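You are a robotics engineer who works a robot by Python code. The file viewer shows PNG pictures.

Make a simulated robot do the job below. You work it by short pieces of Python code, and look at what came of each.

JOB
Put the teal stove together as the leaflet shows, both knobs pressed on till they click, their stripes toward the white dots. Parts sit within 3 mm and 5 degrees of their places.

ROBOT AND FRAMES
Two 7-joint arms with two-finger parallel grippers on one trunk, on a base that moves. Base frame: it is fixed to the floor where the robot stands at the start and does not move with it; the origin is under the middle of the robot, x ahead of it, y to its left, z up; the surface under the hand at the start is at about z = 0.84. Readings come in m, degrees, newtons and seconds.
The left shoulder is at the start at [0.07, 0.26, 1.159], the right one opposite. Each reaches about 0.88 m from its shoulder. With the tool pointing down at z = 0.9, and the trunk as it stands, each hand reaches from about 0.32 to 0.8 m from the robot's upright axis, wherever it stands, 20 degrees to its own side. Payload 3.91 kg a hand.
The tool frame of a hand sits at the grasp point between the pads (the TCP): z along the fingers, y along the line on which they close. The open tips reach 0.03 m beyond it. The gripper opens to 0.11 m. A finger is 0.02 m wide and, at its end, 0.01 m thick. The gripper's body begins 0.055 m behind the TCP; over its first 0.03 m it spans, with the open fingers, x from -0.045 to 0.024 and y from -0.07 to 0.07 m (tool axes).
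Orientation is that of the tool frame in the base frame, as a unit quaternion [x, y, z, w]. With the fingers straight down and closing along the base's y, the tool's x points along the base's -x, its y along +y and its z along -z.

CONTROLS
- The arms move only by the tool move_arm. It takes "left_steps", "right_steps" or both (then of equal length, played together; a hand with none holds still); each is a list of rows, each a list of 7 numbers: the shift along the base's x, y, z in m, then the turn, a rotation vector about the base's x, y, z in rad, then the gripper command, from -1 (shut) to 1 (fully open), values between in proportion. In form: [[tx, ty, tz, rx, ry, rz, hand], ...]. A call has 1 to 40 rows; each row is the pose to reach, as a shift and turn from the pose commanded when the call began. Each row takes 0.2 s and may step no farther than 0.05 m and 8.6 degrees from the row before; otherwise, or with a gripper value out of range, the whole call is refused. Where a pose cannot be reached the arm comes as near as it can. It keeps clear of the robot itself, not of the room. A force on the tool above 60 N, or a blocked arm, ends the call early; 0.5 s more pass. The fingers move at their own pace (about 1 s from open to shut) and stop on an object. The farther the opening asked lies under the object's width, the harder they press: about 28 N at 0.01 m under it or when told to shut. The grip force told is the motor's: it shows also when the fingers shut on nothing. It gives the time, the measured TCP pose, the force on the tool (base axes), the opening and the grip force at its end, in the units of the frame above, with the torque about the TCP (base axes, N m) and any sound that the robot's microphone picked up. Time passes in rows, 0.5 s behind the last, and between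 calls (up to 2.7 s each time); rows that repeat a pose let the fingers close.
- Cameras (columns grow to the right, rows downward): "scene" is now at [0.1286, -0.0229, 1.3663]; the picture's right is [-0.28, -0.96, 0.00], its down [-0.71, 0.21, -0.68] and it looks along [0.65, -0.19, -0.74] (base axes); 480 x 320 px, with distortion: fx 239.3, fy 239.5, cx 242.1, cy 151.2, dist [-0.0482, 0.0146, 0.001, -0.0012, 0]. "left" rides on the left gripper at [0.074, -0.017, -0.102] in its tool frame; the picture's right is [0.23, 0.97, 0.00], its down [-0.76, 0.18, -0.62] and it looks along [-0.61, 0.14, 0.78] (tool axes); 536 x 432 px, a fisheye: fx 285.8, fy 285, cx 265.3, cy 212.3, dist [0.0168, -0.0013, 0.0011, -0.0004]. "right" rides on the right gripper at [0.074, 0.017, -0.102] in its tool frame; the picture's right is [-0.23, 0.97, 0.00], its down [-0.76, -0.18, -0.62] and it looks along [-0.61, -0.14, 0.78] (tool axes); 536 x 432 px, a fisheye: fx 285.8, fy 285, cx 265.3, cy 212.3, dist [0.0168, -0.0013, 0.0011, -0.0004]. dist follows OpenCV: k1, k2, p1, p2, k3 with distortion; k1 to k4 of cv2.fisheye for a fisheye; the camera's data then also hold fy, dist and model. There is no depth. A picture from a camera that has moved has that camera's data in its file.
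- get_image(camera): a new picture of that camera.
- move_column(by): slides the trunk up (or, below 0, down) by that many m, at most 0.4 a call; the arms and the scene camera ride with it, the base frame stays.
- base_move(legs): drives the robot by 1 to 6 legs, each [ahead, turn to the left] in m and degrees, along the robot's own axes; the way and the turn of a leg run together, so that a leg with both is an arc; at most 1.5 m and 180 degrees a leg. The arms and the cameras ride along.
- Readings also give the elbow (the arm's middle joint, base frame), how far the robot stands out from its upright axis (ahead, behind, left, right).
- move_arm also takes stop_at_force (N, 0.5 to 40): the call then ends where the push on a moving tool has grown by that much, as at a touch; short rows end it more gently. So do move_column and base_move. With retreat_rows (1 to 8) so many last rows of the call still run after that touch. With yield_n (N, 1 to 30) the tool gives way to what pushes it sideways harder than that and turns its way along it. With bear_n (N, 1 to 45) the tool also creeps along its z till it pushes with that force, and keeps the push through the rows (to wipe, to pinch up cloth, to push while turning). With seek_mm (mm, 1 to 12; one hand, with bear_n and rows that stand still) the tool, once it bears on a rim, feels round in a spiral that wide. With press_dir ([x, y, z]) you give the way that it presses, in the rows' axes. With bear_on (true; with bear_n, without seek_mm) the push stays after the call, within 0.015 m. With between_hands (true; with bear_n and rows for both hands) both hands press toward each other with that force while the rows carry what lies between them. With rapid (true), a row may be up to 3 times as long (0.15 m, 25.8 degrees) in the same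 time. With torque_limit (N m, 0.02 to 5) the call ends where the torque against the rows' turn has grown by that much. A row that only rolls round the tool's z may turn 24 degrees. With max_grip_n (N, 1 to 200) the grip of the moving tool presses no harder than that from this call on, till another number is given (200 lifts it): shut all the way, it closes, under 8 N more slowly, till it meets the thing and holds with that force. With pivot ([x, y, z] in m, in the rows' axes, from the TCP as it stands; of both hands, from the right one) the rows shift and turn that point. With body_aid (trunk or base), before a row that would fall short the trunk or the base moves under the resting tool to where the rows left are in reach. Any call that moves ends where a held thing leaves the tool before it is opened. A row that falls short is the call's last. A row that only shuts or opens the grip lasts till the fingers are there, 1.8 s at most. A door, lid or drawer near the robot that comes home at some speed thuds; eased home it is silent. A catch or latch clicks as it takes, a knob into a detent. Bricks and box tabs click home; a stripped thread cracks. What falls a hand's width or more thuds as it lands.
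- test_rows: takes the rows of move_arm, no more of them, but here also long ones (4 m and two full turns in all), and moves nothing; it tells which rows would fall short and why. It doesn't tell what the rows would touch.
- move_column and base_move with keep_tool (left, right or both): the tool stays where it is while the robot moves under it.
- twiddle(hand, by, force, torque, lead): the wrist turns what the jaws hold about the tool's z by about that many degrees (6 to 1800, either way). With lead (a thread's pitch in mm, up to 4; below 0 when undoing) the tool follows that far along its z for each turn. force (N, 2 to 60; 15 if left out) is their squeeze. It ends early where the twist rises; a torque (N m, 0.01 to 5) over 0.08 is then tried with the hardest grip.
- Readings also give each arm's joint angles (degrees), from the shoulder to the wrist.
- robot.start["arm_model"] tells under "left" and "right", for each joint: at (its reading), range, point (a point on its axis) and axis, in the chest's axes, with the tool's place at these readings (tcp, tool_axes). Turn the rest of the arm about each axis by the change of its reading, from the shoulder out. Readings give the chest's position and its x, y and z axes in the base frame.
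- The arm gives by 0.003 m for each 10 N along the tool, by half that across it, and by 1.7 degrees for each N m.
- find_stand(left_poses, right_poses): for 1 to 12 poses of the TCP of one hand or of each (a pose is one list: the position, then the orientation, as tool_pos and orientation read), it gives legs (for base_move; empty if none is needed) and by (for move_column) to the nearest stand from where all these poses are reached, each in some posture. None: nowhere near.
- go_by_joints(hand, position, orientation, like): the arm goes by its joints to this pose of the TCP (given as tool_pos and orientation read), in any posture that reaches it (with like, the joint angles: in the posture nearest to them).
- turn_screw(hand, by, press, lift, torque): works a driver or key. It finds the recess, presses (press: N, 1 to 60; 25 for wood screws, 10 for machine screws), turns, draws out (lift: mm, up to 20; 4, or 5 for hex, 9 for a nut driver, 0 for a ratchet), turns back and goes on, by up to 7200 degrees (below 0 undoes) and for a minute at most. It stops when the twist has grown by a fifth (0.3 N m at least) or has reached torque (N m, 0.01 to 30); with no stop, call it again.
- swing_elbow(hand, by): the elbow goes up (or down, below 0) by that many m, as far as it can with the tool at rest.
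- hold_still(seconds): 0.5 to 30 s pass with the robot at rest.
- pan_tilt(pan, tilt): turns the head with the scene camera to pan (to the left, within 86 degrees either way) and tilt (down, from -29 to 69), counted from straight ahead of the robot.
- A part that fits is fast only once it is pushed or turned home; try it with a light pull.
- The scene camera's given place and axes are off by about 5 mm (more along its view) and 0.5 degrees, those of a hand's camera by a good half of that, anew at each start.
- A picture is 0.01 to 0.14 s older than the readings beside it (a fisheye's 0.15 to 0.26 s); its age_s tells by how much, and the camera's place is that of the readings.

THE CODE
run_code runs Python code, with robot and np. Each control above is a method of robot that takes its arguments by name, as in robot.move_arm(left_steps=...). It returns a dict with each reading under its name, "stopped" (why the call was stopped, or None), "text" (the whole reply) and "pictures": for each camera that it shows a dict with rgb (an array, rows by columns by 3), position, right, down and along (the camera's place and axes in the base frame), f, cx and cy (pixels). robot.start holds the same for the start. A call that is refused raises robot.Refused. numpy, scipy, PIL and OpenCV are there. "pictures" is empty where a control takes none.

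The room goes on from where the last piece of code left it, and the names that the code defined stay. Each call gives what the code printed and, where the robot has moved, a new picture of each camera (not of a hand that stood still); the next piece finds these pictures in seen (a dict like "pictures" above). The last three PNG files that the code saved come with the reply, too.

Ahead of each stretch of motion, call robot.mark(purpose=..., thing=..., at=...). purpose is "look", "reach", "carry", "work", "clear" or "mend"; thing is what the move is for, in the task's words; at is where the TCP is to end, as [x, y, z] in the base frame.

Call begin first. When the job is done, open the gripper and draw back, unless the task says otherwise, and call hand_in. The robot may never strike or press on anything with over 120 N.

Request:
begin()

```text
The code runs in /workdir/runs/start0.
t: 0.0
left_tool_pos: [0.4382, 0.404, 1.1426]
left_orientation: [-0.001, 1.0, 0.0, 0.0]
left_ft_force: [-0.3, -0.8, 0.4]
left_torque: [-0.01, 0.0, 0.01]
left_gripper_width: 0.11
left_gripper_force: 0.0
left_joint angles: [-21.8, 138.8, 32.4, 110.1, -72.5, 41.4, 140.2]
left_elbow: [0.2061, 0.4978, 1.4248]
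right_tool_pos: [0.4312, -0.4628, 1.1742]
right_orientation: [0.0, 1.0, 0.001, 0.0]
right_ft_force: [-0.2, -0.6, 0.6]
right_torque: [-0.02, 0.0, -0.04]
right_gripper_width: 0.1098
right_gripper_force: 0.0
right_joint angles: [-15.7, 140.5, 20.8, 102.0, -74.2, 46.0, 125.6]
right_elbow: [0.1803, -0.4893, 1.439]
trunk travel left (down, up): [-0.669, 0.271]
robot x, y, heading: [-0.0025, -0.0028, -0.0]
stands out: [0.492, 0.284, 0.58, 0.574]
chest position: [0.0002, -0.0002, 1.1582]
chest axes: [[1.0, 0.0, -0.0001], [0.0, 1.0, 0.0], [0.0001, 0.0, 1.0]]
head pan, tilt: [-16.3, 47.5]
at 0 s; pictures: scene, right, left
```

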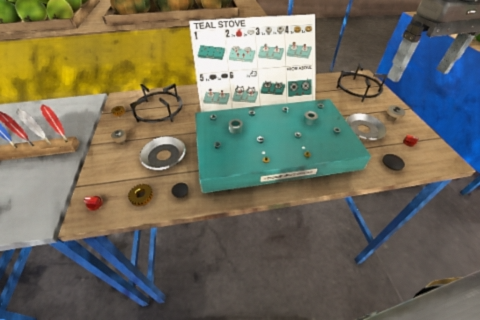

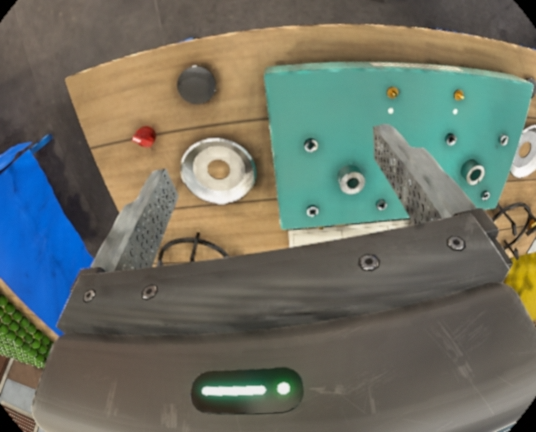

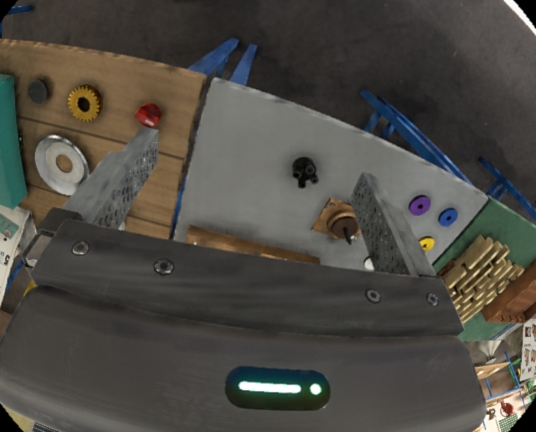

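```python
from PIL import Image
import cv2, json
print(robot.start.keys())
for k,v in robot.start['pictures'].items():
    print(k,{a:b for a,b in v.items() if a!='rgb'})
print(robot.start['arm_model'])
def crop(p,x0,y0,x1,y1,s,name):
    im=Image.fromarray(p['rgb'] if isinstance(p,dict) else p).crop((x0,y0,x1,y1))
    im=im.resize((int((x1-x0)*s),int((y1-y0)*s)),Image.BICUBIC); im.save(name)
S=robot.start['pictures']
crop(S['scene'],180,5,330,115,8,'a.png')
crop(S['scene'],0,0,480,320,3,'b.png')
crop(S['right'],0,0,536,432,2.5,'c.png')
```

```text
dict_keys(['stopped', 'text', 't', 'left_tool_pos', 'left_orientation', 'left_ft_force', 'left_torque', 'left_gripper_width', 'left_gripper_force', 'left_joint angles', 'left_elbow', 'right_tool_pos', 'right_orientation', 'right_ft_force', 'right_torque', 'right_gripper_width', 'right_gripper_force', 'right_joint angles', 'right_elbow', 'trunk travel left (down, up)', 'robot x, y, heading', 'stands out', 'chest position', 'chest axes', 'head pan, tilt', 'pictures', 'arm_model'])
scene {'position': array([ 0.1286, -0.0229,  1.3663]), 'right': array([-0.2802, -0.9599,  0.    ]), 'down': array([-0.7073,  0.2065, -0.6761]), 'along': array([ 0.649 , -0.1895, -0.7368]), 'f': 239.3, 'cx': 242.1, 'cy': 151.2, 'fy': 239.5, 'dist': array([-0.0482,  0.0146,  0.001 , -0.0012,  0.    ]), 'model': 'radial', 'age_s': 0.043}
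right {'position': array([ 0.3599, -0.4448,  1.2744]), 'right': array([ 2.279e-01,  9.737e-01, -2.000e-04]), 'down': array([ 0.763 , -0.1784,  0.6214]), 'along': array([ 0.6049, -0.1418, -0.7835]), 'f': 285.8, 'cx': 265.3, 'cy': 212.3, 'fy': 285.0, 'dist': array([ 0.0168, -0.0013,  0.0011, -0.0004]), 'model': 'fisheye', 'age_s': 0.222}
left {'position': array([0.3638, 0.3876, 1.2461]), 'right': array([-2.249e-01,  9.744e-01,  3.000e-04]), 'down': array([0.762 , 0.1757, 0.6232]), 'along': array([ 0.6072,  0.1404, -0.782 ]), 'f': 285.8, 'cx': 265.3, 'cy': 212.3, 'fy': 285.0, 'dist': array([ 0.0168, -0.0013,  0.0011, -0.0004]), 'model': 'fisheye', 'age_s': 0.208}
{'left': {'at': [-21.76, 138.8, 32.43, 110.09, -72.47, 41.41, 140.23], 'range': [[-66.0, 170.0], [-23.0, 147.0], [-147.0, 147.0], [2.0, 144.0], [-84.0, 84.0], [-115.0, 115.0], [-172.0, 172.0]], 'point': [[0.0698, 0.1878, 0.0001], [0.0698, 0.2602, 0.0001], [0.1015, 0.3349, 0.0794], [0.2037, 0.4969, 0.265], [0.3988, 0.3713, 0.2331], [0.4382, 0.4042, 0.175], [0.4382, 0.4042, 0.12]], 'axis': [[0.0, -1.0, 0.0], [0.9288, 0.0, -0.3707], [-0.2789, -0.6587, -0.6988], [0.2921, 0.635, -0.7152], [-0.5761, -0.4801, -0.6615], [-0.64, 0.7684, -0.0003], [-0.0002, 0.0002, 1.0]], 'slides': [False, False, False, False, False, False, False], 'tcp': [0.4382, 0.4041, -0.015], 'tool_axes': [[-1.0, -0.0003, -0.0002], [-0.0003, 1.0, -0.0002], [0.0002, -0.0002, -1.0]]}, 'right': {'at': [-15.73, 140.48, 20.84, 101.97, -74.23, 45.96, 125.57], 'range': [[-66.0, 170.0], [-23.0, 147.0], [-147.0, 147.0], [2.0, 144.0], [-84.0, 84.0], [-115.0, 115.0], [-172.0, 172.0]], 'point': [[0.0698, -0.1878, 0.0001], [0.0698, -0.2601, 0.0001], [0.0936, -0.3324, 0.0844], [0.1788, -0.4924, 0.28], [0.3994, -0.417, 0.2585], [0.4318, -0.4624, 0.2046], [0.4318, -0.4624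, 0.1496]], 'axis': [[0.0, -1.0, 0.0], [-0.9626, 0.0, 0.2711], [0.2091, -0.6364, 0.7425], [-0.1813, 0.7209, 0.6689], [0.4038, -0.5656, 0.719], [0.8137, 0.5813, 0.0003], [0.0004, 0.0, -1.0]], 'slides': [False, False, False, False, False, False, False], 'tcp': [0.4319, -0.4624, 0.0146], 'tool_axes': [[-1.0, 0.0004, -0.0004], [0.0004, 1.0, 0.0], [0.0004, 0.0, -1.0]]}}
at 0 s; pictures: a.png, b.png, c.png
```

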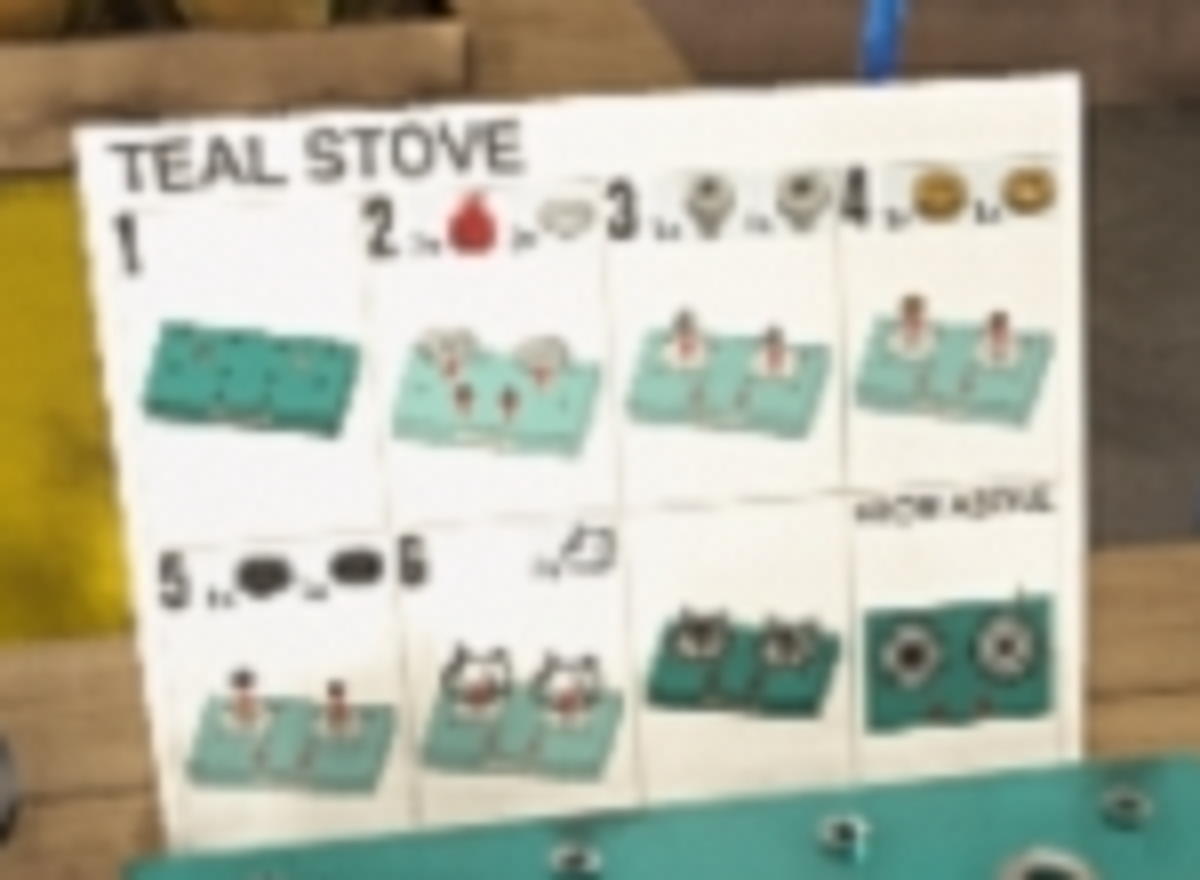

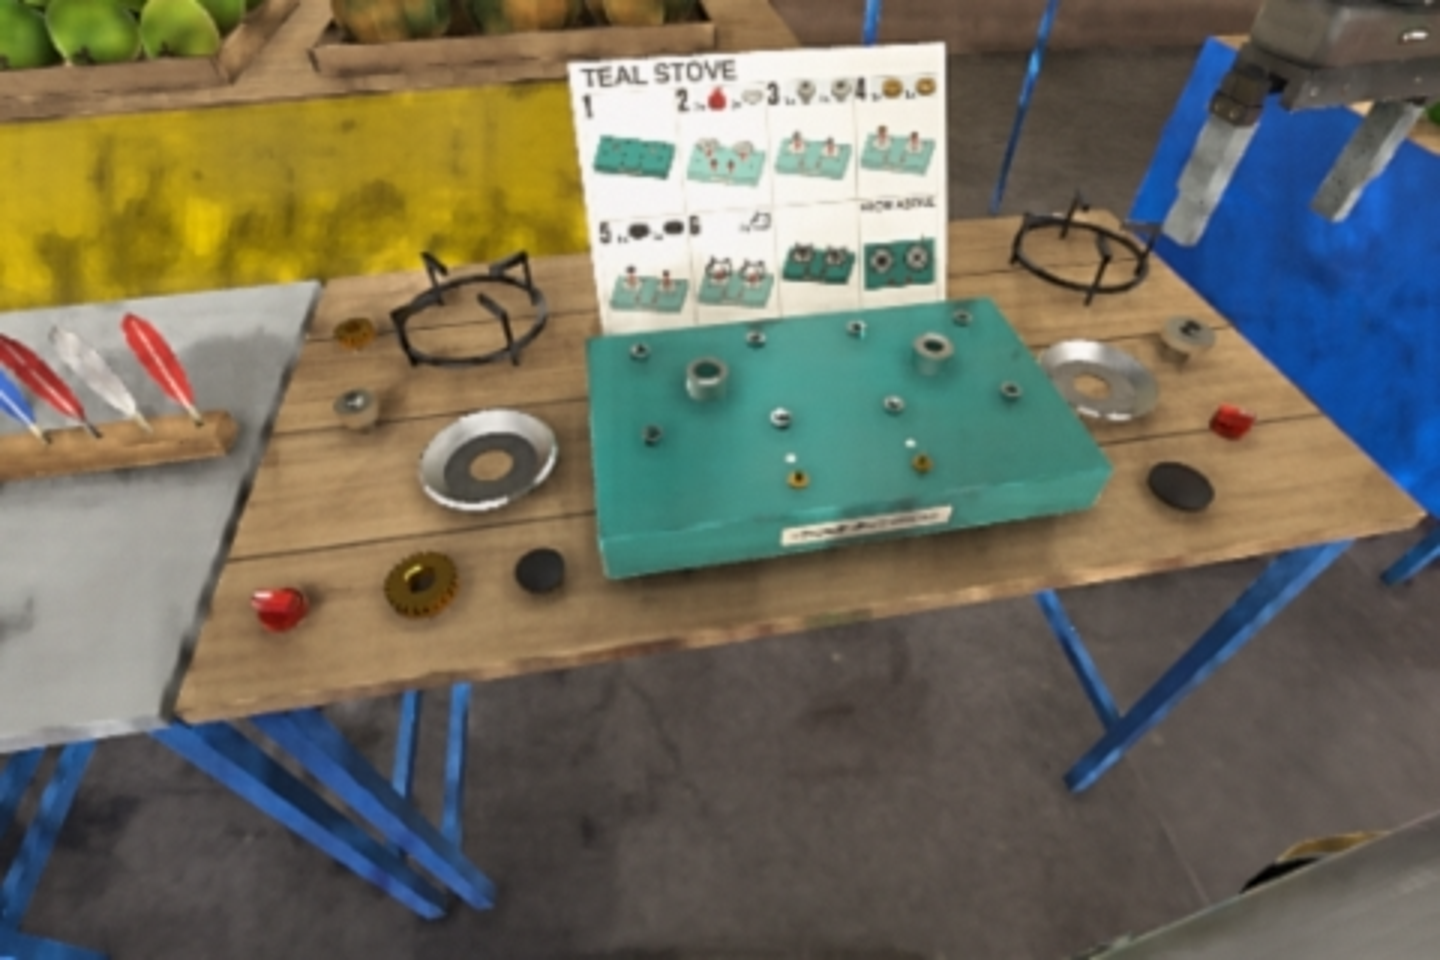

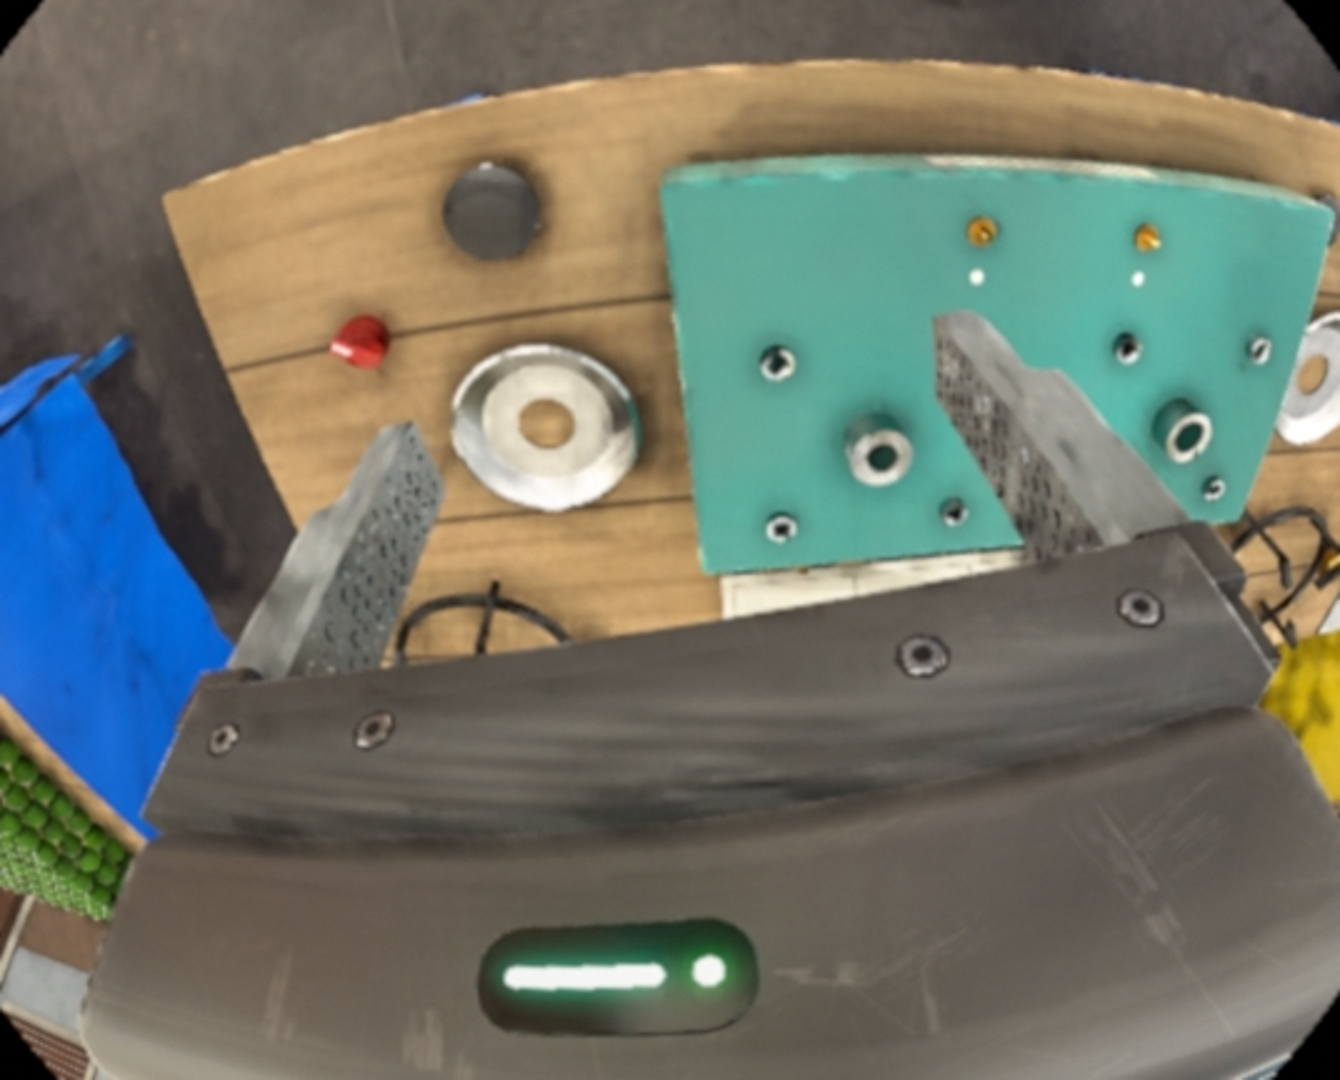

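```python
from scipy.spatial.transform import Rotation as Rot
from scipy.optimize import least_squares
np.set_printoptions(precision=4,suppress=True,linewidth=160)
def KD(p): return np.array([[p['f'],0,p['cx']],[0,p['fy'],p['cy']],[0,0,1.]]), np.array(p['dist'],float)
def Rc(p):
    R=np.stack([p['right'],p['down'],p['along']],1); u,s,vt=np.linalg.svd(R); return u@vt
def ray(p,uv):
    uv=np.atleast_2d(np.array(uv,float)); K,D=KD(p)
    if p['model']=='fisheye': n=cv2.fisheye.undistortPoints(uv.reshape(-1,1,2),K,D.reshape(4,1)).reshape(-1,2)
    else: n=cv2.undistortPoints(uv.reshape(-1,1,2),K,D).reshape(-1,2)
    d=np.c_[n,np.ones(len(n))]@Rc(p).T
    return d/np.linalg.norm(d,axis=1,keepdims=True)
def onz(p,uv,z):
    d=ray(p,uv); o=np.array(p['position']); r=o+d*((z-o[2])/d[:,2])[:,None]
    return r[0] if np.ndim(uv)==1 else r
def proj(p,X):
    X0=np.array(X,float); X=np.atleast_2d(X0); c=(X-p['position'])@Rc(p); K,D=KD(p)
    if p['model']=='fisheye':
        r=np.hypot(c[:,0],c[:,1])+1e-12; th=np.arctan2(r,c[:,2]); td=th*(1+D[0]*th**2+D[1]*th**4+D[2]*th**6+D[3]*th**8)
        uv=np.c_[K[0,0]*td*c[:,0]/r+K[0,2],K[1,1]*td*c[:,1]/r+K[1,2]]
    else:
        x=c[:,0]/c[:,2];y=c[:,1]/c[:,2];r2=x*x+y*y;k=1+D[0]*r2+D[1]*r2*r2+D[4]*r2**3
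        uv=np.c_[K[0,0]*(x*k+2*D[2]*x*y+D[3]*(r2+2*x*x))+K[0,2],K[1,1]*(y*k+D[2]*(r2+2*y*y)+2*D[3]*x*y)+K[1,2]]
    return uv[0] if X0.ndim==1 else uv
def tri(*obs):
    A=np.zeros((3,3));b=np.zeros(3)
    for p,uv in obs:
        d=ray(p,uv)[0];M=np.eye(3)-np.outer(d,d);A+=M;b+=M@p['position']
    X=np.linalg.solve(A,b)
    return X,[np.round(proj(p,X)-np.array(uv),1) for p,uv in obs]
def ortho(p,cx,cy,z,half,res=0.00025,name=None,grid=0.01,halfy=None):
    # top view: up = +x, left = +y
    hy=halfy or half
    n=int(2*half/res); m=int(2*hy/res)
    xs=cx+half-(np.arange(n)+.5)*res; ys=cy+hy-(np.arange(m)+.5)*res
    Y,X=np.meshgrid(ys,xs); P=np.c_[X.ravel(),Y.ravel(),np.full(X.size,z)]
    uv=proj(p,P).astype(np.float32).reshape(n,m,2)
    im=cv2.remap(np.ascontiguousarray(p['rgb']),uv[...,0],uv[...,1],cv2.INTER_CUBIC)
    if grid:
        ov=im.copy()
        for gx in np.arange(np.ceil((cx-half)/grid),np.floor((cx+half)/grid)+1)*grid:
            r=int((cx+half-gx)/res); cv2.line(ov,(0,r),(m,r),(255,255,0),1); cv2.putText(im,'%.3f'%gx,(2,r-2),0,0.4,(255,255,255),1);cv2.putText(ov,'%.3f'%gx,(2,r-2),0,0.4,(255,255,255),1)
        for k,gy in enumerate(np.arange(np.ceil((cy-hy)/grid),np.floor((cy+hy)/grid)+1)*grid):
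            c=int((cy+hy-gy)/res); cv2.line(ov,(c,0),(c,n),(255,255,0),1)
            for q in (im,ov): cv2.putText(q,'%.3f'%gy,(c+2,12+12*(k%2)),0,0.4,(255,255,255),1)
        im=cv2.addWeighted(im,0.75,ov,0.25,0)
    if name: Image.fromarray(im).save(name)
    return im
sc,rt,lf=S['scene'],S['right'],S['left']
def s3(x,y): return ((x+.5)/3-.5,(y+.5)/3-.5)
def r25(x,y): return ((x+.5)/2.5-.5,(y+.5)/2.5-.5)
for n,a,b in [('dotL',(790,458),(1137,279)),('dotR',(910,442),(976,277)),('spL',(797,478),(1146,238)),('spR',(922,463),(982,232)),('burnL',(706,370),(1188,437)),('burnR',(932,345),(880,457)),('s1',(651,433),(1260,351)),('s2',(780,416),(1127,349)),('s3',(1010,389),(777,364)),('s4',(962,316),(781,528)),('s5',(855,327),(954,513)),('s6',(638,349),(1214,490)),('cap',(1180,484),(492,213)),('knobR',(1232,421),(361,342)),('bowlR',(1090,385),(545,423)),('tablecorner',(1428,514),(165,196)),('stoveFR',(1112,466),(664,185)),('stoveBR',(988,298),(704,574))]:
    print(n,*tri((sc,s3(*a)),(rt,r25(*b))))
for n,a,b in [('knobL',(280,607),(148,115)),('ringBig',(421,582),(84,103)),('capS',(541,568),(38,91)),('bowlL',(490,464),(64,163))]:
    print(n,*tri((sc,s3(*a)),(lf,b)))
ortho(sc,0.62,-0.18,0.84,0.28,0.001,'a.png',0.05,0.55)
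crop(lf,0,30,230,300,5,'b.png')
```

```text
dotL [ 0.518  -0.1922  0.9057] [array([-0.4, -0.7]), array([-0.7, -1.3])]
dotR [ 0.5056 -0.3015  0.9055] [array([-0.4, -0.5]), array([-0.6, -1.1])]
spL [ 0.4915 -0.1891  0.9089] [array([-0.3, -0.6]), array([-0.5, -1. ])]
spR [ 0.4779 -0.2983  0.9088] [array([-0.5, -0.7]), array([-0.9, -1.4])]
burnL [ 0.6277 -0.1471  0.926 ] [array([-0.3, -0.6]), array([-0.5, -1. ])]
burnR [ 0.6034 -0.3703  0.9238] [array([-0.2, -0.3]), array([-0.3, -0.6])]
s1 [ 0.5756 -0.0818  0.9125] [array([-0.4, -0.9]), array([-0.7, -1.4])]
s2 [ 0.5629 -0.1988  0.9116] [array([-0.2, -0.4]), array([-0.4, -0.8])]
s3 [ 0.5376 -0.422   0.9101] [array([-0.2, -0.3]), array([-0.4, -0.6])]
s4 [ 0.655  -0.4359  0.909 ] [array([-0.2, -0.4]), array([-0.3, -0.7])]
s5 [ 0.6682 -0.3179  0.9098] [array([-0.2, -0.5]), array([-0.4, -0.9])]
s6 [ 0.6942 -0.0945  0.9111] [array([-0.2, -0.5]), array([-0.3, -0.8])]
cap [ 0.4285 -0.5676  0.8446] [array([-0., -0.]), array([-0., -0.])]
knobR [ 0.4859 -0.6861  0.8425] [array([0.3, 0.1]), array([0.4, 0.3])]
bowlR [ 0.5883 -0.5857  0.8289] [array([0.3, 0.3]), array([0.4, 0.6])]
tablecorner [ 0.333  -0.7928  0.833 ] [array([0.2, 0. ]), array([0.2, 0.1])]
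stoveFR [ 0.428  -0.4606  0.9046] [array([0.1, 0.1]), array([0.2, 0.2])]
stoveBR [ 0.6951 -0.495   0.8944] [array([-0.3, -0.5]), array([-0.5, -1. ])]
knobL [0.5251 0.2468 0.8515] [array([ 0.2, -1.1]), array([ 0.9, -1.6])]
ringBig [0.5179 0.1331 0.8509] [array([ 0.1, -0.9]), array([ 0.7, -1.3])]
capS [0.5039 0.0338 0.8492] [array([ 0. , -0.5]), array([ 0.3, -0.7])]
bowlL [0.6438 0.0693 0.8441] [array([ 0. , -0.5]), array([ 0.3, -0.7])]
at 0 s; pictures: a.png, b.png
```

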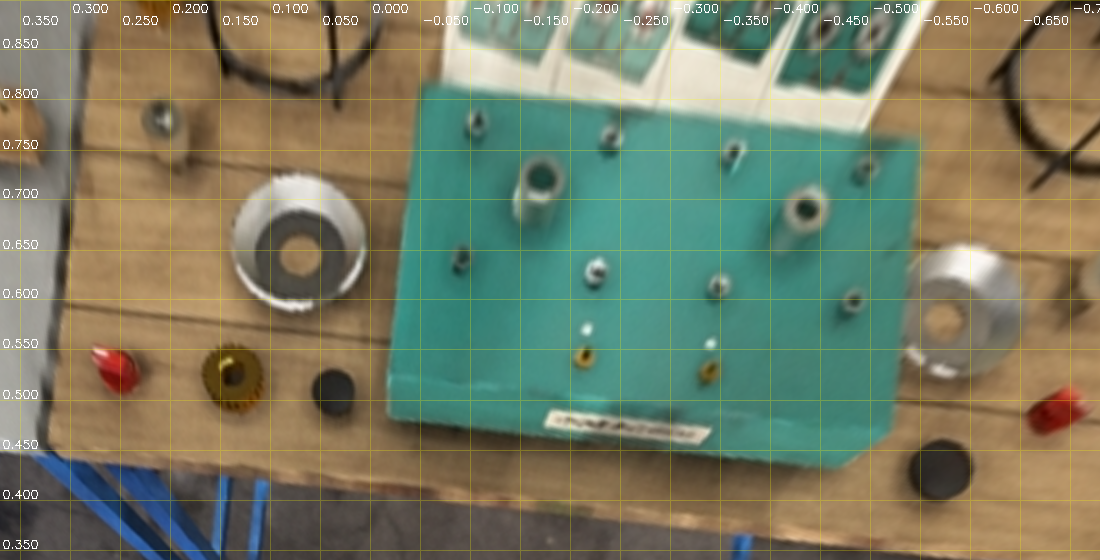

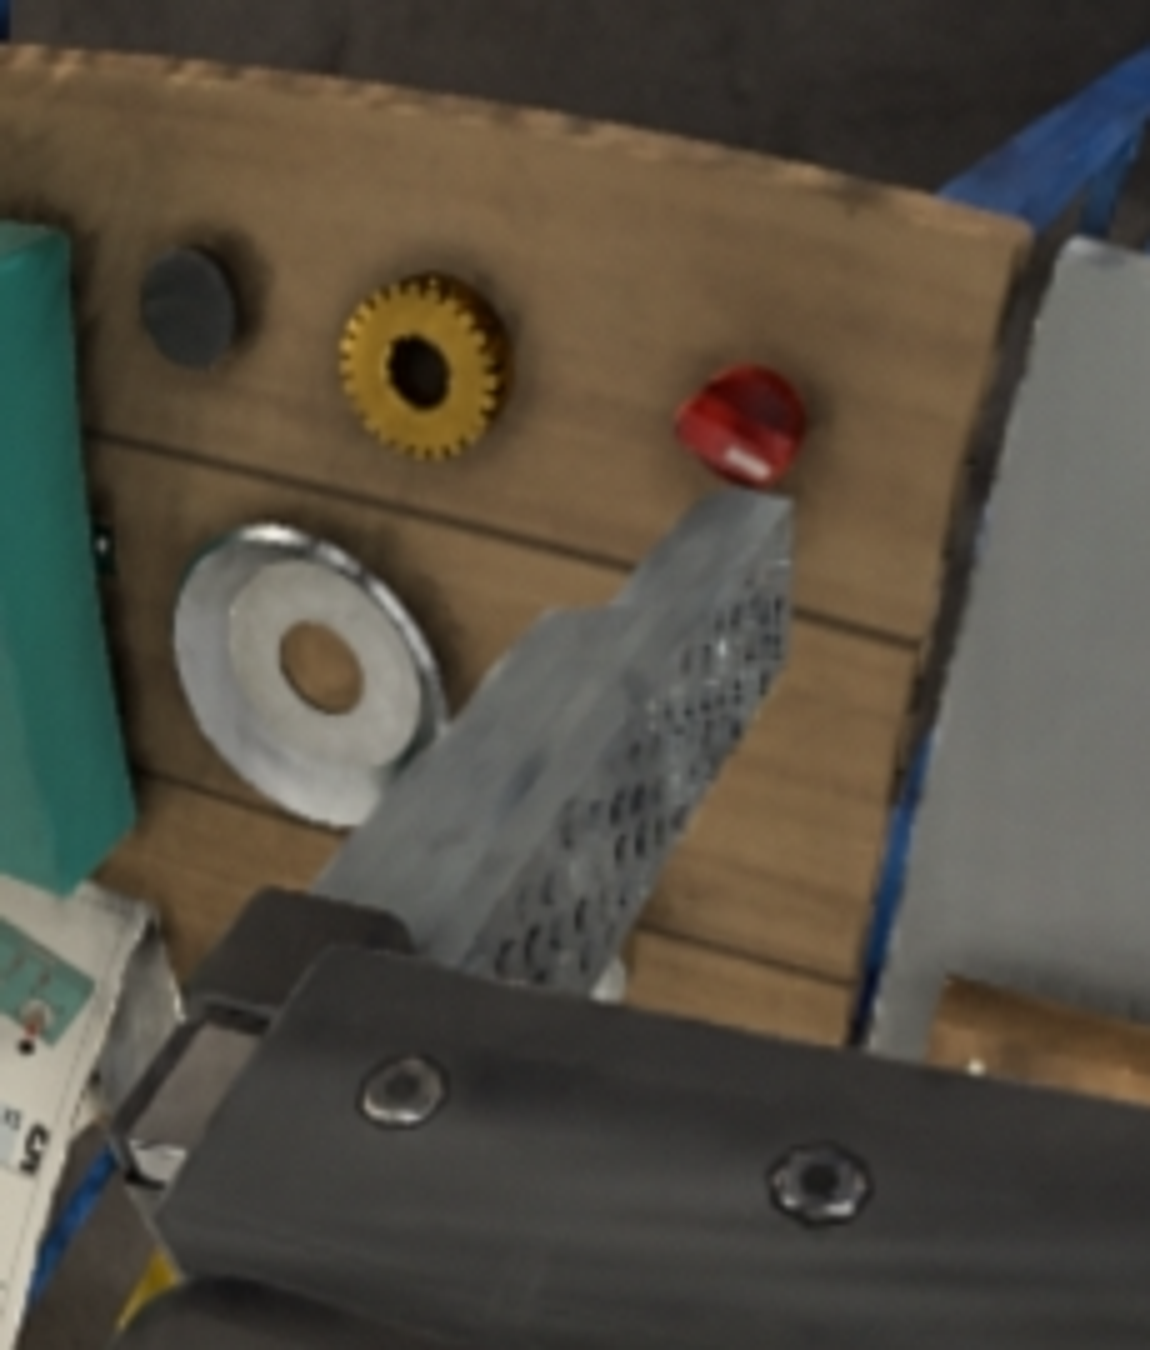

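```python
def avg(cam,n=6):
    ps=[robot.get_image(camera=cam) for _ in range(n)]
    ps=[q['pictures'][cam] if 'pictures' in q else q for q in ps]
    p=dict(ps[-1]); p['rgb']=np.clip(np.mean([q['rgb'].astype(float) for q in ps],0)+.5,0,255).astype(np.uint8); return p
sc0=avg('scene')
crop(sc0,100,70,200,180,10,'a.png')
crop(sc0,325,55,435,180,9,'b.png')
for n,a,z in [('grateL',(472,320),0.86),('grateR',(1080,255),0.86),('ringS',(354,332),0.85),('bodyS',(355,403),0.875),('bodyB',(1189,330),0.875)]:
    print(n,onz(sc,s3(*a),z))
# leaflet
for a in [(570,62),(944,44)]:
    for z in (1.0,1.05,1.1): print(onz(sc,s3(*a),z))
def Rdown(yaw): return Rot.from_euler('z',yaw,degrees=True)*Rot.from_quat([0,1,0,0])
def pose(x,y,z,yaw=-6.5): return [x,y,z]+list(Rdown(yaw).as_quat())
LP=[pose(.525,.247,.87,40),pose(.644,.13,.87),pose(.76,.19,.88),pose(.87,.2,.87),pose(.86,.06,.88),pose(.49,-.189,.94),pose(.603,-.37,.96),pose(.603,-.37,1.03),pose(.628,-.147,.96),pose(.504,.034,.87),pose(.87,.2,1.0)]
RP=[pose(.486,-.686,.87,-60),pose(.4285,-.5676,.87),pose(.6,-.7,.88),pose(.77,-.68,.88),pose(.478,-.298,.94),pose(.628,-.147,.96),pose(.628,-.147,1.03),pose(.603,-.37,.96),pose(.77,-.68,1.0)]
print(robot.find_stand(left_poses=LP,right_poses=RP))
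```

```text
grateL [0.8624 0.0728 0.86  ]
grateR [ 0.7863 -0.6979  0.86  ]
ringS [0.8941 0.2103 0.85  ]
bodyS [0.7342 0.1905 0.875 ]
bodyB [ 0.5989 -0.7059  0.875 ]
[ 1.2487 -0.1151  1.    ]
[ 1.0958 -0.1025  1.05  ]
[ 0.9429 -0.0899  1.1   ]
[ 1.1726 -0.6718  1.    ]
[ 1.0301 -0.5832  1.05  ]
[ 0.8876 -0.4947  1.1   ]
{'stopped': None, 'text': 'legs: None\nby: None', 'legs': None, 'by': None, 'pictures': {}}
at 0 s; pictures: scene, a.png, b.png
```

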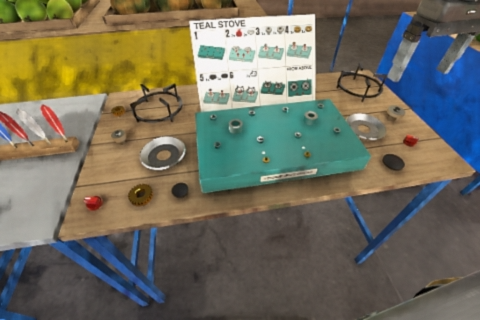

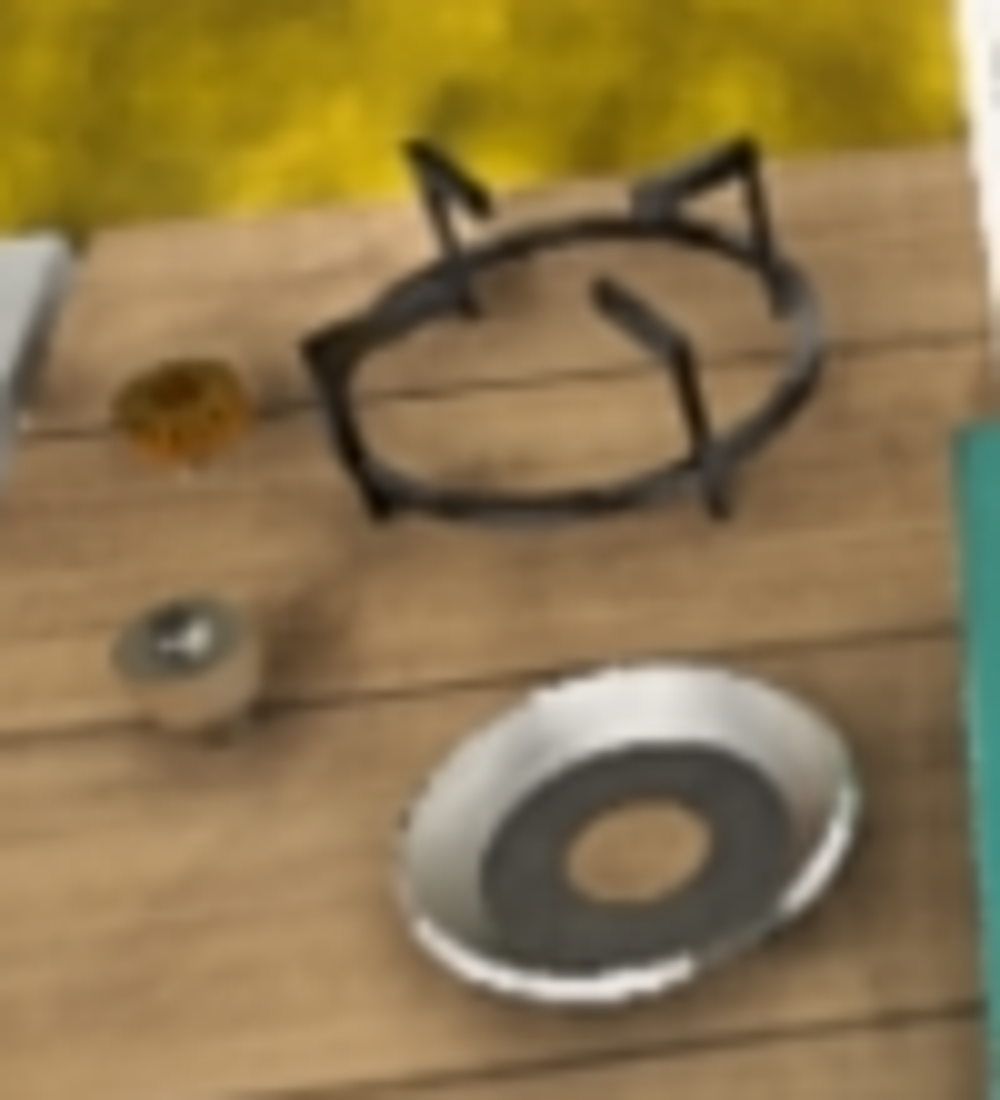

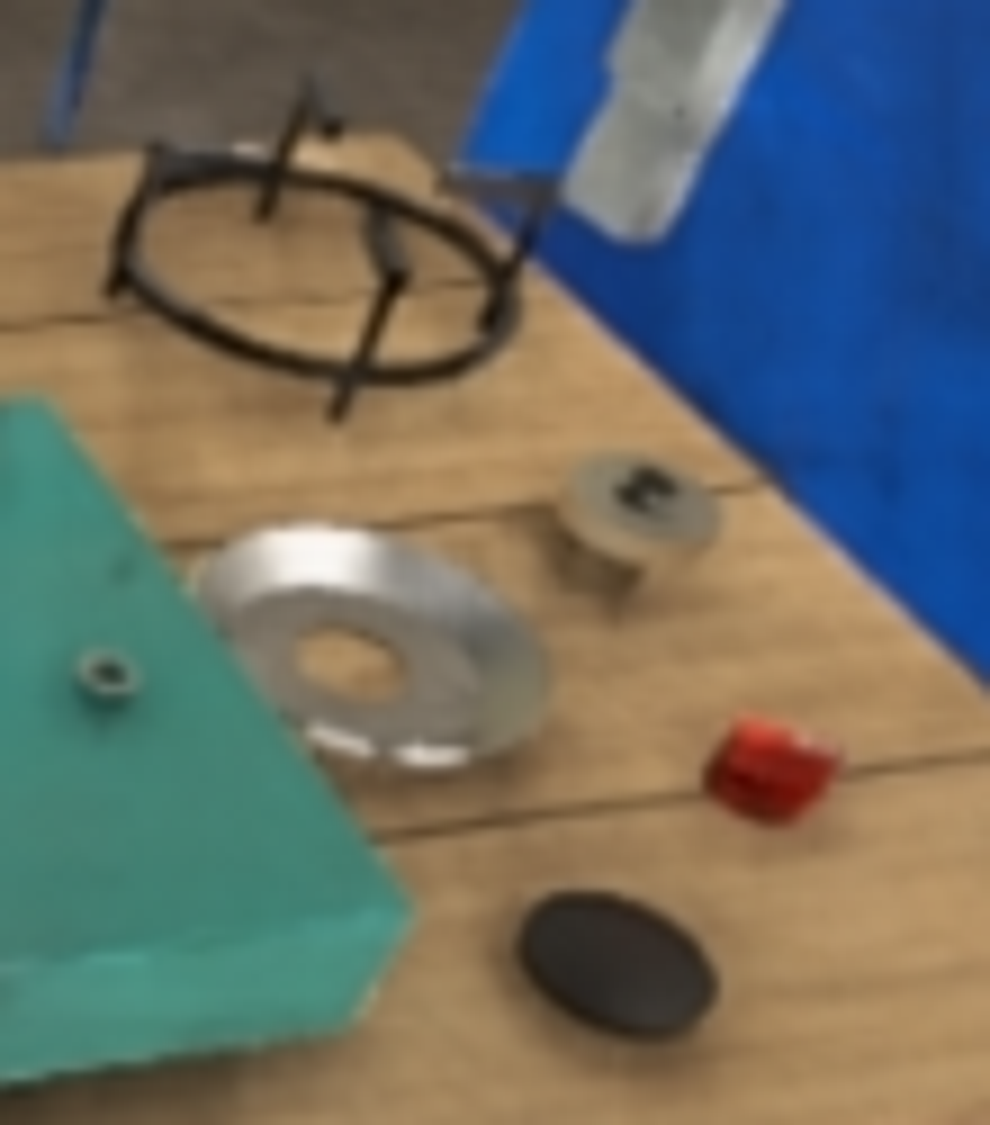

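```python
AM=robot.start['arm_model']
def fk(h,q):
    m=AM[h]; R=np.eye(3); t=np.zeros(3); pts=[]
    for i in range(7):
        a=np.array(m['axis'][i]);a=a/np.linalg.norm(a);p=np.array(m['point'][i]); Ri=Rot.from_rotvec(a*np.radians(q[i]-m['at'][i])).as_matrix()
        pts.append(R@p+t)
        t=t+R@(p-Ri@p); R=R@Ri
    return R@np.array(m['tcp'])+t, R@np.array(m['tool_axes']).T, pts
def ik(h,P,Rm,stand,q0=None,tries=6):
    # stand: x,y,heading,chest z
    Rb=Rot.from_euler('z',stand[2],degrees=True).as_matrix()
    Pl=Rb.T@(np.array(P)-[stand[0],stand[1],stand[3]]); Rl=Rb.T@Rm
    rg=np.array(AM[h]['range']); lo=rg[:,0]+2;hi=rg[:,1]-2
    best=None; rs=np.random.RandomState(0)
    for k in range(tries):
        qi=np.clip(np.array(q0 if q0 is not None else AM[h]['at'],float),lo+.1,hi-.1) if k==0 else lo+(hi-lo)*rs.rand(7)
        def f(q):
            p,R,_=fk(h,q); return np.r_[(p-Pl)*1000,Rot.from_matrix(R@Rl.T).as_rotvec()*200,(q-qi)*0.002]
        r=least_squares(f,qi,bounds=(lo,hi),max_nfev=60); e=np.linalg.norm(r.fun[:6])
        if best is None or e<best[0]: best=(e,r.x)
        if e<1: break
    return best
for nm,kw in [('L',dict(left_poses=LP)),('R',dict(right_poses=RP)),('Lnear+Rnear',dict(left_poses=[LP[i] for i in (0,1,2,5,6,8,9)],right_poses=[RP[i] for i in (0,1,2,4,5,7)])),('ring',dict(left_poses=[LP[3]])),('ring+burner',dict(left_poses=[LP[3],LP[6]])),('grates',dict(left_poses=[LP[4],LP[8]],right_poses=[RP[3],RP[7]]))]:
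    print(nm,robot.find_stand(**kw)['text'].replace('\n',' '))
st=(0.14,-0.2,-6.5,1.158)
for h,PP in (('left',LP),('right',RP)):
    for p in PP:
        e,q=ik(h,p[:3],Rot.from_quat(p[3:]).as_matrix(),st,tries=2); print(h,p[:3],round(e,1),q.round(0))
```

```text
L legs: [[0.0, -14.0], [0.3092, 0.0], [0.0, -16.0]] by: 0.2
R legs: [[0.0, -51.3], [0.4802, 0.0], [0.0, 66.3]] by: 0.2
Lnear+Rnear legs: None by: None
ring legs: [[0.3, 0.0]] by: 0.0
ring+burner legs: [[0.0, -26.6], [0.1677, 0.0], [0.0, -3.4]] by: 0.0
grates legs: [[0.0, -33.7], [0.2704, 0.0], [0.0, 33.7]] by: -0.1
left [0.525, 0.247, 0.87] 23.3 [-64.  95.  56. 123. -79.   0. 170.]
left [0.644, 0.13, 0.87] 0.0 [-58. 137.  29. 114. -47.   7. 151.]
left [0.76, 0.19, 0.88] 0.0 [-64. 142.  28.  82. -47.  26. 133.]
left [0.87, 0.2, 0.87] 61.8 [-64. 145.  20.  73. -29.  28. 136.]
left [0.86, 0.06, 0.88] 81.4 [  81.   18. -145.    4.   82.  113. -114.]
left [0.49, -0.189, 0.94] 136.7 [-64. 145.  57. 137. -37.   3. 170.]
left [0.603, -0.37, 0.96] 0.0 [ 117.  -20. -117.   77.  -59.   32. -170.]
left [0.603, -0.37, 1.03] 0.0 [ 127.  -20. -118.   76.  -56.   42. -169.]
left [0.628, -0.147, 0.96] 87.3 [-64. 145.  66. 120. -54.  13. 170.]
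left [0.504, 0.034, 0.87] 28.1 [-57. 145.  25. 142. -35. -11. 170.]
left [0.87, 0.2, 1.0] 39.0 [-64. 145.  44.  57. -66.  32. 113.]
right [0.486, -0.686, 0.87] 0.0 [ -45.  137.    4.  122.  -32.    4. -160.]
right [0.4285, -0.5676, 0.87] 4.9 [-52. 145.  16. 142. -35. -11. 170.]
right [0.6, -0.7, 0.88] 0.0 [-58. 137.  27.  98. -47.  17. 139.]
right [0.77, -0.68, 0.88] 64.8 [-64. 145.  30.  79. -36.  23. 139.]
right [0.478, -0.298, 0.94] 131.9 [-64. 145.  57. 136. -38.   3. 170.]
right [0.628, -0.147, 0.96] 0.0 [ 116.  -19. -116.   79.  -60.   31. -170.]
right [0.628, -0.147, 1.03] 0.0 [ 126.  -19. -116.   78.  -58.   41. -170.]
right [0.603, -0.37, 0.96] 81.8 [-64. 145.  66. 120. -55.  13. 170.]
right [0.77, -0.68, 1.0] 43.6 [-64. 145.  52.  67. -67.  26. 123.]
at 0 s; pictures: scene
```

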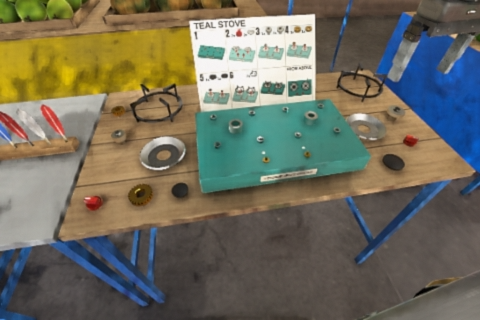

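```python
import time
def rod(a,t):
    K=np.array([[0,-a[2],a[1]],[a[2],0,-a[0]],[-a[1],a[0],0]]); return np.eye(3)+np.sin(t)*K+(1-np.cos(t))*K@K
MM={h:dict(a=np.array(AM[h]['axis'])/np.linalg.norm(AM[h]['axis'],axis=1,keepdims=True),p=np.array(AM[h]['point']),at=np.array(AM[h]['at']),tcp=np.array(AM[h]['tcp']),T=np.array(AM[h]['tool_axes']).T,rg=np.array(AM[h]['range'])) for h in ('left','right')}
def fkJ(h,q):
    m=MM[h];R=np.eye(3);t=np.zeros(3);A=np.zeros((7,3));Pp=np.zeros((7,3));dq=np.radians(q-m['at'])
    for i in range(7):
        a=m['a'][i];p=m['p'][i];A[i]=R@a;Pp[i]=R@p+t;Ri=rod(a,dq[i]);t=t+R@(p-Ri@p);R=R@Ri
    x=R@m['tcp']+t
    return x,R@m['T'],np.r_[np.cross(A,x-Pp).T,0.2*A.T],Pp
def ikl(h,Pl,Rl,q0=None,it=60,mg=3):
    m=MM[h];lo=m['rg'][:,0]+mg;hi=m['rg'][:,1]-mg;q=np.clip(np.array(m['at'] if q0 is None else q0,float),lo,hi)
    for k in range(it):
        x,R,J,_=fkJ(h,q);E=Rl@R.T
        w=np.array([E[2,1]-E[1,2],E[0,2]-E[2,0],E[1,0]-E[0,1]])/2;s=np.linalg.norm(w);w=w*np.arctan2(s,(np.trace(E)-1)/2)/(s+1e-12)
        e=np.r_[Pl-x,0.2*w];n=np.linalg.norm(e)
        if n<3e-4:break
        if n>0.05:e=e*0.05/n
        act=np.ones(7,bool)
        for _ in range(4):
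            Ja=J*act;d=np.degrees(Ja.T@np.linalg.solve(Ja@Ja.T+1e-4*np.eye(6),e))
            bad=act&(((q<=lo+1e-6)&(d<0))|((q>=hi-1e-6)&(d>0)))
            if not bad.any():break
            act&=~bad
        q=np.clip(q+d,lo,hi)
    return n*1000,q
def ik(h,P,Rm,stand,q0=None):
    Rb=Rot.from_euler('z',stand[2],degrees=True).as_matrix()
    return ikl(h,Rb.T@(np.array(P)-[stand[0],stand[1],stand[3]]),Rb.T@Rm,q0)
t0=time.time()
for dz in (-0.25,-0.15,-0.05,0.05):
    print('hand - chest z',dz,'  (number: q7 at yaw -30)')
    ys=np.arange(0.6,-0.21,-0.1); print('      ',' '.join('%5.1f'%y for y in ys))
    for x in np.arange(0.75,0.29,-0.05):
        row=[]
        for y in ys:
            e,q=ikl('left',np.array([x,y,dz]),Rdown(-30).as_matrix()); row.append('%5d'%q[6] if e<1 else '    .')
        print('%5.2f '%x,' '.join(row))
print(time.time()-t0)
```

```text
hand - chest z -0.25   (number: q7 at yaw -30)
         0.6   0.5   0.4   0.3   0.2   0.1   0.0  -0.1  -0.2
 0.75      .     .     .     .     .     .     .     .     .
 0.70      .     .     .     .     .     .     .     .     .
 0.65      .     .     .     .     .     .     .     .     .
 0.60      .     .     .     .     .     .     .     .     .
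 0.55     84    98   113     .     .     .     .     .     .
 0.50     84   100   116     .     .     .     .     .     .
 0.45     83   101   120   137     .     .     .     .     .
 0.40     82   102   123   143     .     .     .     .     .
 0.35     80   103   127     .     .     .     .     .     .
 0.30     79   104     .     .     .     .     .     .     .
hand - chest z -0.15   (number: q7 at yaw -30)
         0.6   0.5   0.4   0.3   0.2   0.1   0.0  -0.1  -0.2
 0.75      .     .     .     .     .     .     .     .     .
 0.70      .     .     .     .     .     .     .     .     .
 0.65      .     .     .     .     .     .     .     .     .
 0.60      .    81     .     .     .     .     .     .     .
 0.55     78    94   109     .     .     .     .     .     .
 0.50     79    97   114   128     .     .     .     .     .
 0.45     80    99   119   137     .     .     .     .     .
 0.40     80   101   123   143     .     .     .     .     .
 0.35     79   103   128     .     .     .     .     .     .
 0.30     79   105     .     .     .     .     .     .     .
hand - chest z -0.05   (number: q7 at yaw -30)
         0.6   0.5   0.4   0.3   0.2   0.1   0.0  -0.1  -0.2
 0.75      .     .     .     .     .     .     .     .     .
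 0.70      .     .     .     .     .     .     .     .     .
 0.65      .     .     .     .     .     .     .     .     .
 0.60      .     .     .     .     .     .     .     .     .
 0.55      .    81     .     .     .     .     .     .     .
 0.50     71    90   108     .     .     .     .     .     .
 0.45     72    93   113   131     .     .     .     .     .
 0.40     73    95   118   139     .     .     .     .     .
 0.35     74    97   122   146     .     .     .     .     .
 0.30     74    99   127     .     .     .     .     .     .
hand - chest z 0.05   (number: q7 at yaw -30)
         0.6   0.5   0.4   0.3   0.2   0.1   0.0  -0.1  -0.2
 0.75      .     .     .     .     .     .     .     .     .
 0.70      .     .     .     .     .     .     .     .     .
 0.65      .     .     .     .     .     .     .     .     .
 0.60      .     .     .     .     .     .     .     .     .
 0.55      .     .     .     .     .     .     .     .     .
 0.50      .     .     .     .     .     .     .     .     .
 0.45      .     .     .     .     .     .     .     .     .
 0.40     60    83   105   126     .     .     .     .     .
 0.35     62    85   109   134     .     .     .     .     .
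 0.30     62    86   113   141     .     .     .     .     .
3.3052966594696045
at 0 s; pictures: none, as the robot has not moved
```

```python
qB=np.array([100,20,-100,90,-70,50,140.])
for dz in (-0.45,-0.35,-0.25,-0.15,-0.05):
    print('hand - chest z',dz,'  (number: q7 at yaw -45)')
    ys=np.arange(0.6,-0.21,-0.1); print('      ',' '.join('%5.1f'%y for y in ys))
    e,qc=ikl('left',np.array([.55,.2,dz]),Rdown(-45).as_matrix(),qB); print(qc.round(0),fkJ('left',qc)[3][3])
    for x in np.arange(0.8,0.29,-0.05):
        row=[]
        for y in ys:
            e,q=ikl('left',np.array([x,y,dz]),Rdown(-45).as_matrix(),qc); row.append('%5d'%q[6] if e<1 else '    .')
        print('%5.2f '%x,' '.join(row))
```

```text
hand - chest z -0.45   (number: q7 at yaw -45)
         0.6   0.5   0.4   0.3   0.2   0.1   0.0  -0.1  -0.2
[  86.   18. -126.   80.  -53.    2.  110.] [ 0.4359  0.3506 -0.0435]
 0.80      .     .     .     .     .     .     .     .     .
 0.75      .     .     .     .     .     .     .     .     .
 0.70      .     .     .     .     .     .     .     .     .
 0.65      .     .    79    88    94    97     .     .     .
 0.60      .    73    84    94   102   107   106     .     .
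 0.55     65    76    88   100   109   115   117     .     .
 0.50     66    78    91   105   116   123   126     .     .
 0.45     66    79    94   109   122   131   135   132     .
 0.40     64    79    96   114   129   139   143   141     .
 0.35     62    78    97   118   137   149   153   150     .
 0.30     59    76    97   123   146   159   163   156     .
hand - chest z -0.35   (number: q7 at yaw -45)
         0.6   0.5   0.4   0.3   0.2   0.1   0.0  -0.1  -0.2
[  97.   21. -122.   91.  -61.    6.  115.] [0.4317 0.3715 0.0275]
 0.80      .     .     .     .     .     .     .     .     .
 0.75      .     .     .     .     .     .     .     .     .
 0.70      .     .     .    81    88     .     .     .     .
 0.65      .    67    79    89    97   101     .     .     .
 0.60     56    71    85    97   106   112   113     .     .
 0.55     60    75    90   103   114   121   123     .     .
 0.50     62    78    94   110   122   130   133   131     .
 0.45     62    80    98   116   130   139   143   141     .
 0.40     62    82   102   122   139   149   153   150     .
 0.35     61    82   106   130   149   160   163   160     .
 0.30     58    83   109     .     .     .     .   167     .
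hand - chest z -0.25   (number: q7 at yaw -45)
         0.6   0.5   0.4   0.3   0.2   0.1   0.0  -0.1  -0.2
[ 108.   23. -118.   96.  -67.   14.  117.] [0.4168 0.3817 0.0948]
 0.80      .     .     .     .     .     .     .     .     .
 0.75      .     .     .     .     .     .     .     .     .
 0.70      .     .     .    78    85     .     .     .     .
 0.65      .    62    76    89    97   102   106     .     .
 0.60     48    68    84    97   107   114   115     .     .
 0.55     56    74    90   105   116   124   126     .     .
 0.50     58    78    96   112   125   134   137   134     .
 0.45     60    81   102   120   135   144   147   145     .
 0.40     61    84   107   128   145   155   158   155     .
 0.35      .    87   113     .     .   167   169   165     .
 0.30     64     .     .     .     .     .     .     .     .
hand - chest z -0.15   (number: q7 at yaw -45)
         0.6   0.5   0.4   0.3   0.2   0.1   0.0  -0.1  -0.2
[ 118.   23. -116.   96.  -73.   24.  116.] [0.3933 0.3805 0.1581]
 0.80      .     .     .     .     .     .     .     .     .
 0.75      .     .     .     .     .     .     .     .     .
 0.70      .     .     .     .     .     .     .     .     .
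 0.65      .     .    71    84    93    98   112     .     .
 0.60      .    63    80    94   105   111   112     .     .
 0.55     48    69    88   103   115   122   124     .     .
 0.50     54    75    95   112   125   133   136   133     .
 0.45      .    80   101   120   135   144   147   144     .
 0.40      .     .   107   129   145   155   158   155     .
 0.35      .     .   113     .     .   167   169   166     .
 0.30      .     .     .     .     .     .     .     .     .
hand - chest z -0.05   (number: q7 at yaw -45)
         0.6   0.5   0.4   0.3   0.2   0.1   0.0  -0.1  -0.2
[ 129.   20. -116.   89.  -80.   36.  109.] [0.3636 0.3626 0.2176]
 0.80      .     .     .     .     .     .     .     .     .
 0.75      .     .     .     .     .     .     .     .     .
 0.70      .     .     .     .     .     .     .     .     .
 0.65      .     .     .    73    82    87     .     .     .
 0.60      .     .    71    86    97   102   101     .     .
 0.55      .     .    81    96   108   115   116     .     .
 0.50      .     .    89   106   119   127   129   124     .
 0.45      .     .    96   114   129   138   141   137     .
 0.40      .     .   102   123   140   150   153   149     .
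 0.35      .     .   107   132   151   162   164   160     .
 0.30      .     .     .     .     .     .     .     .     .
at 0 s; pictures: none, as the robot has not moved
```

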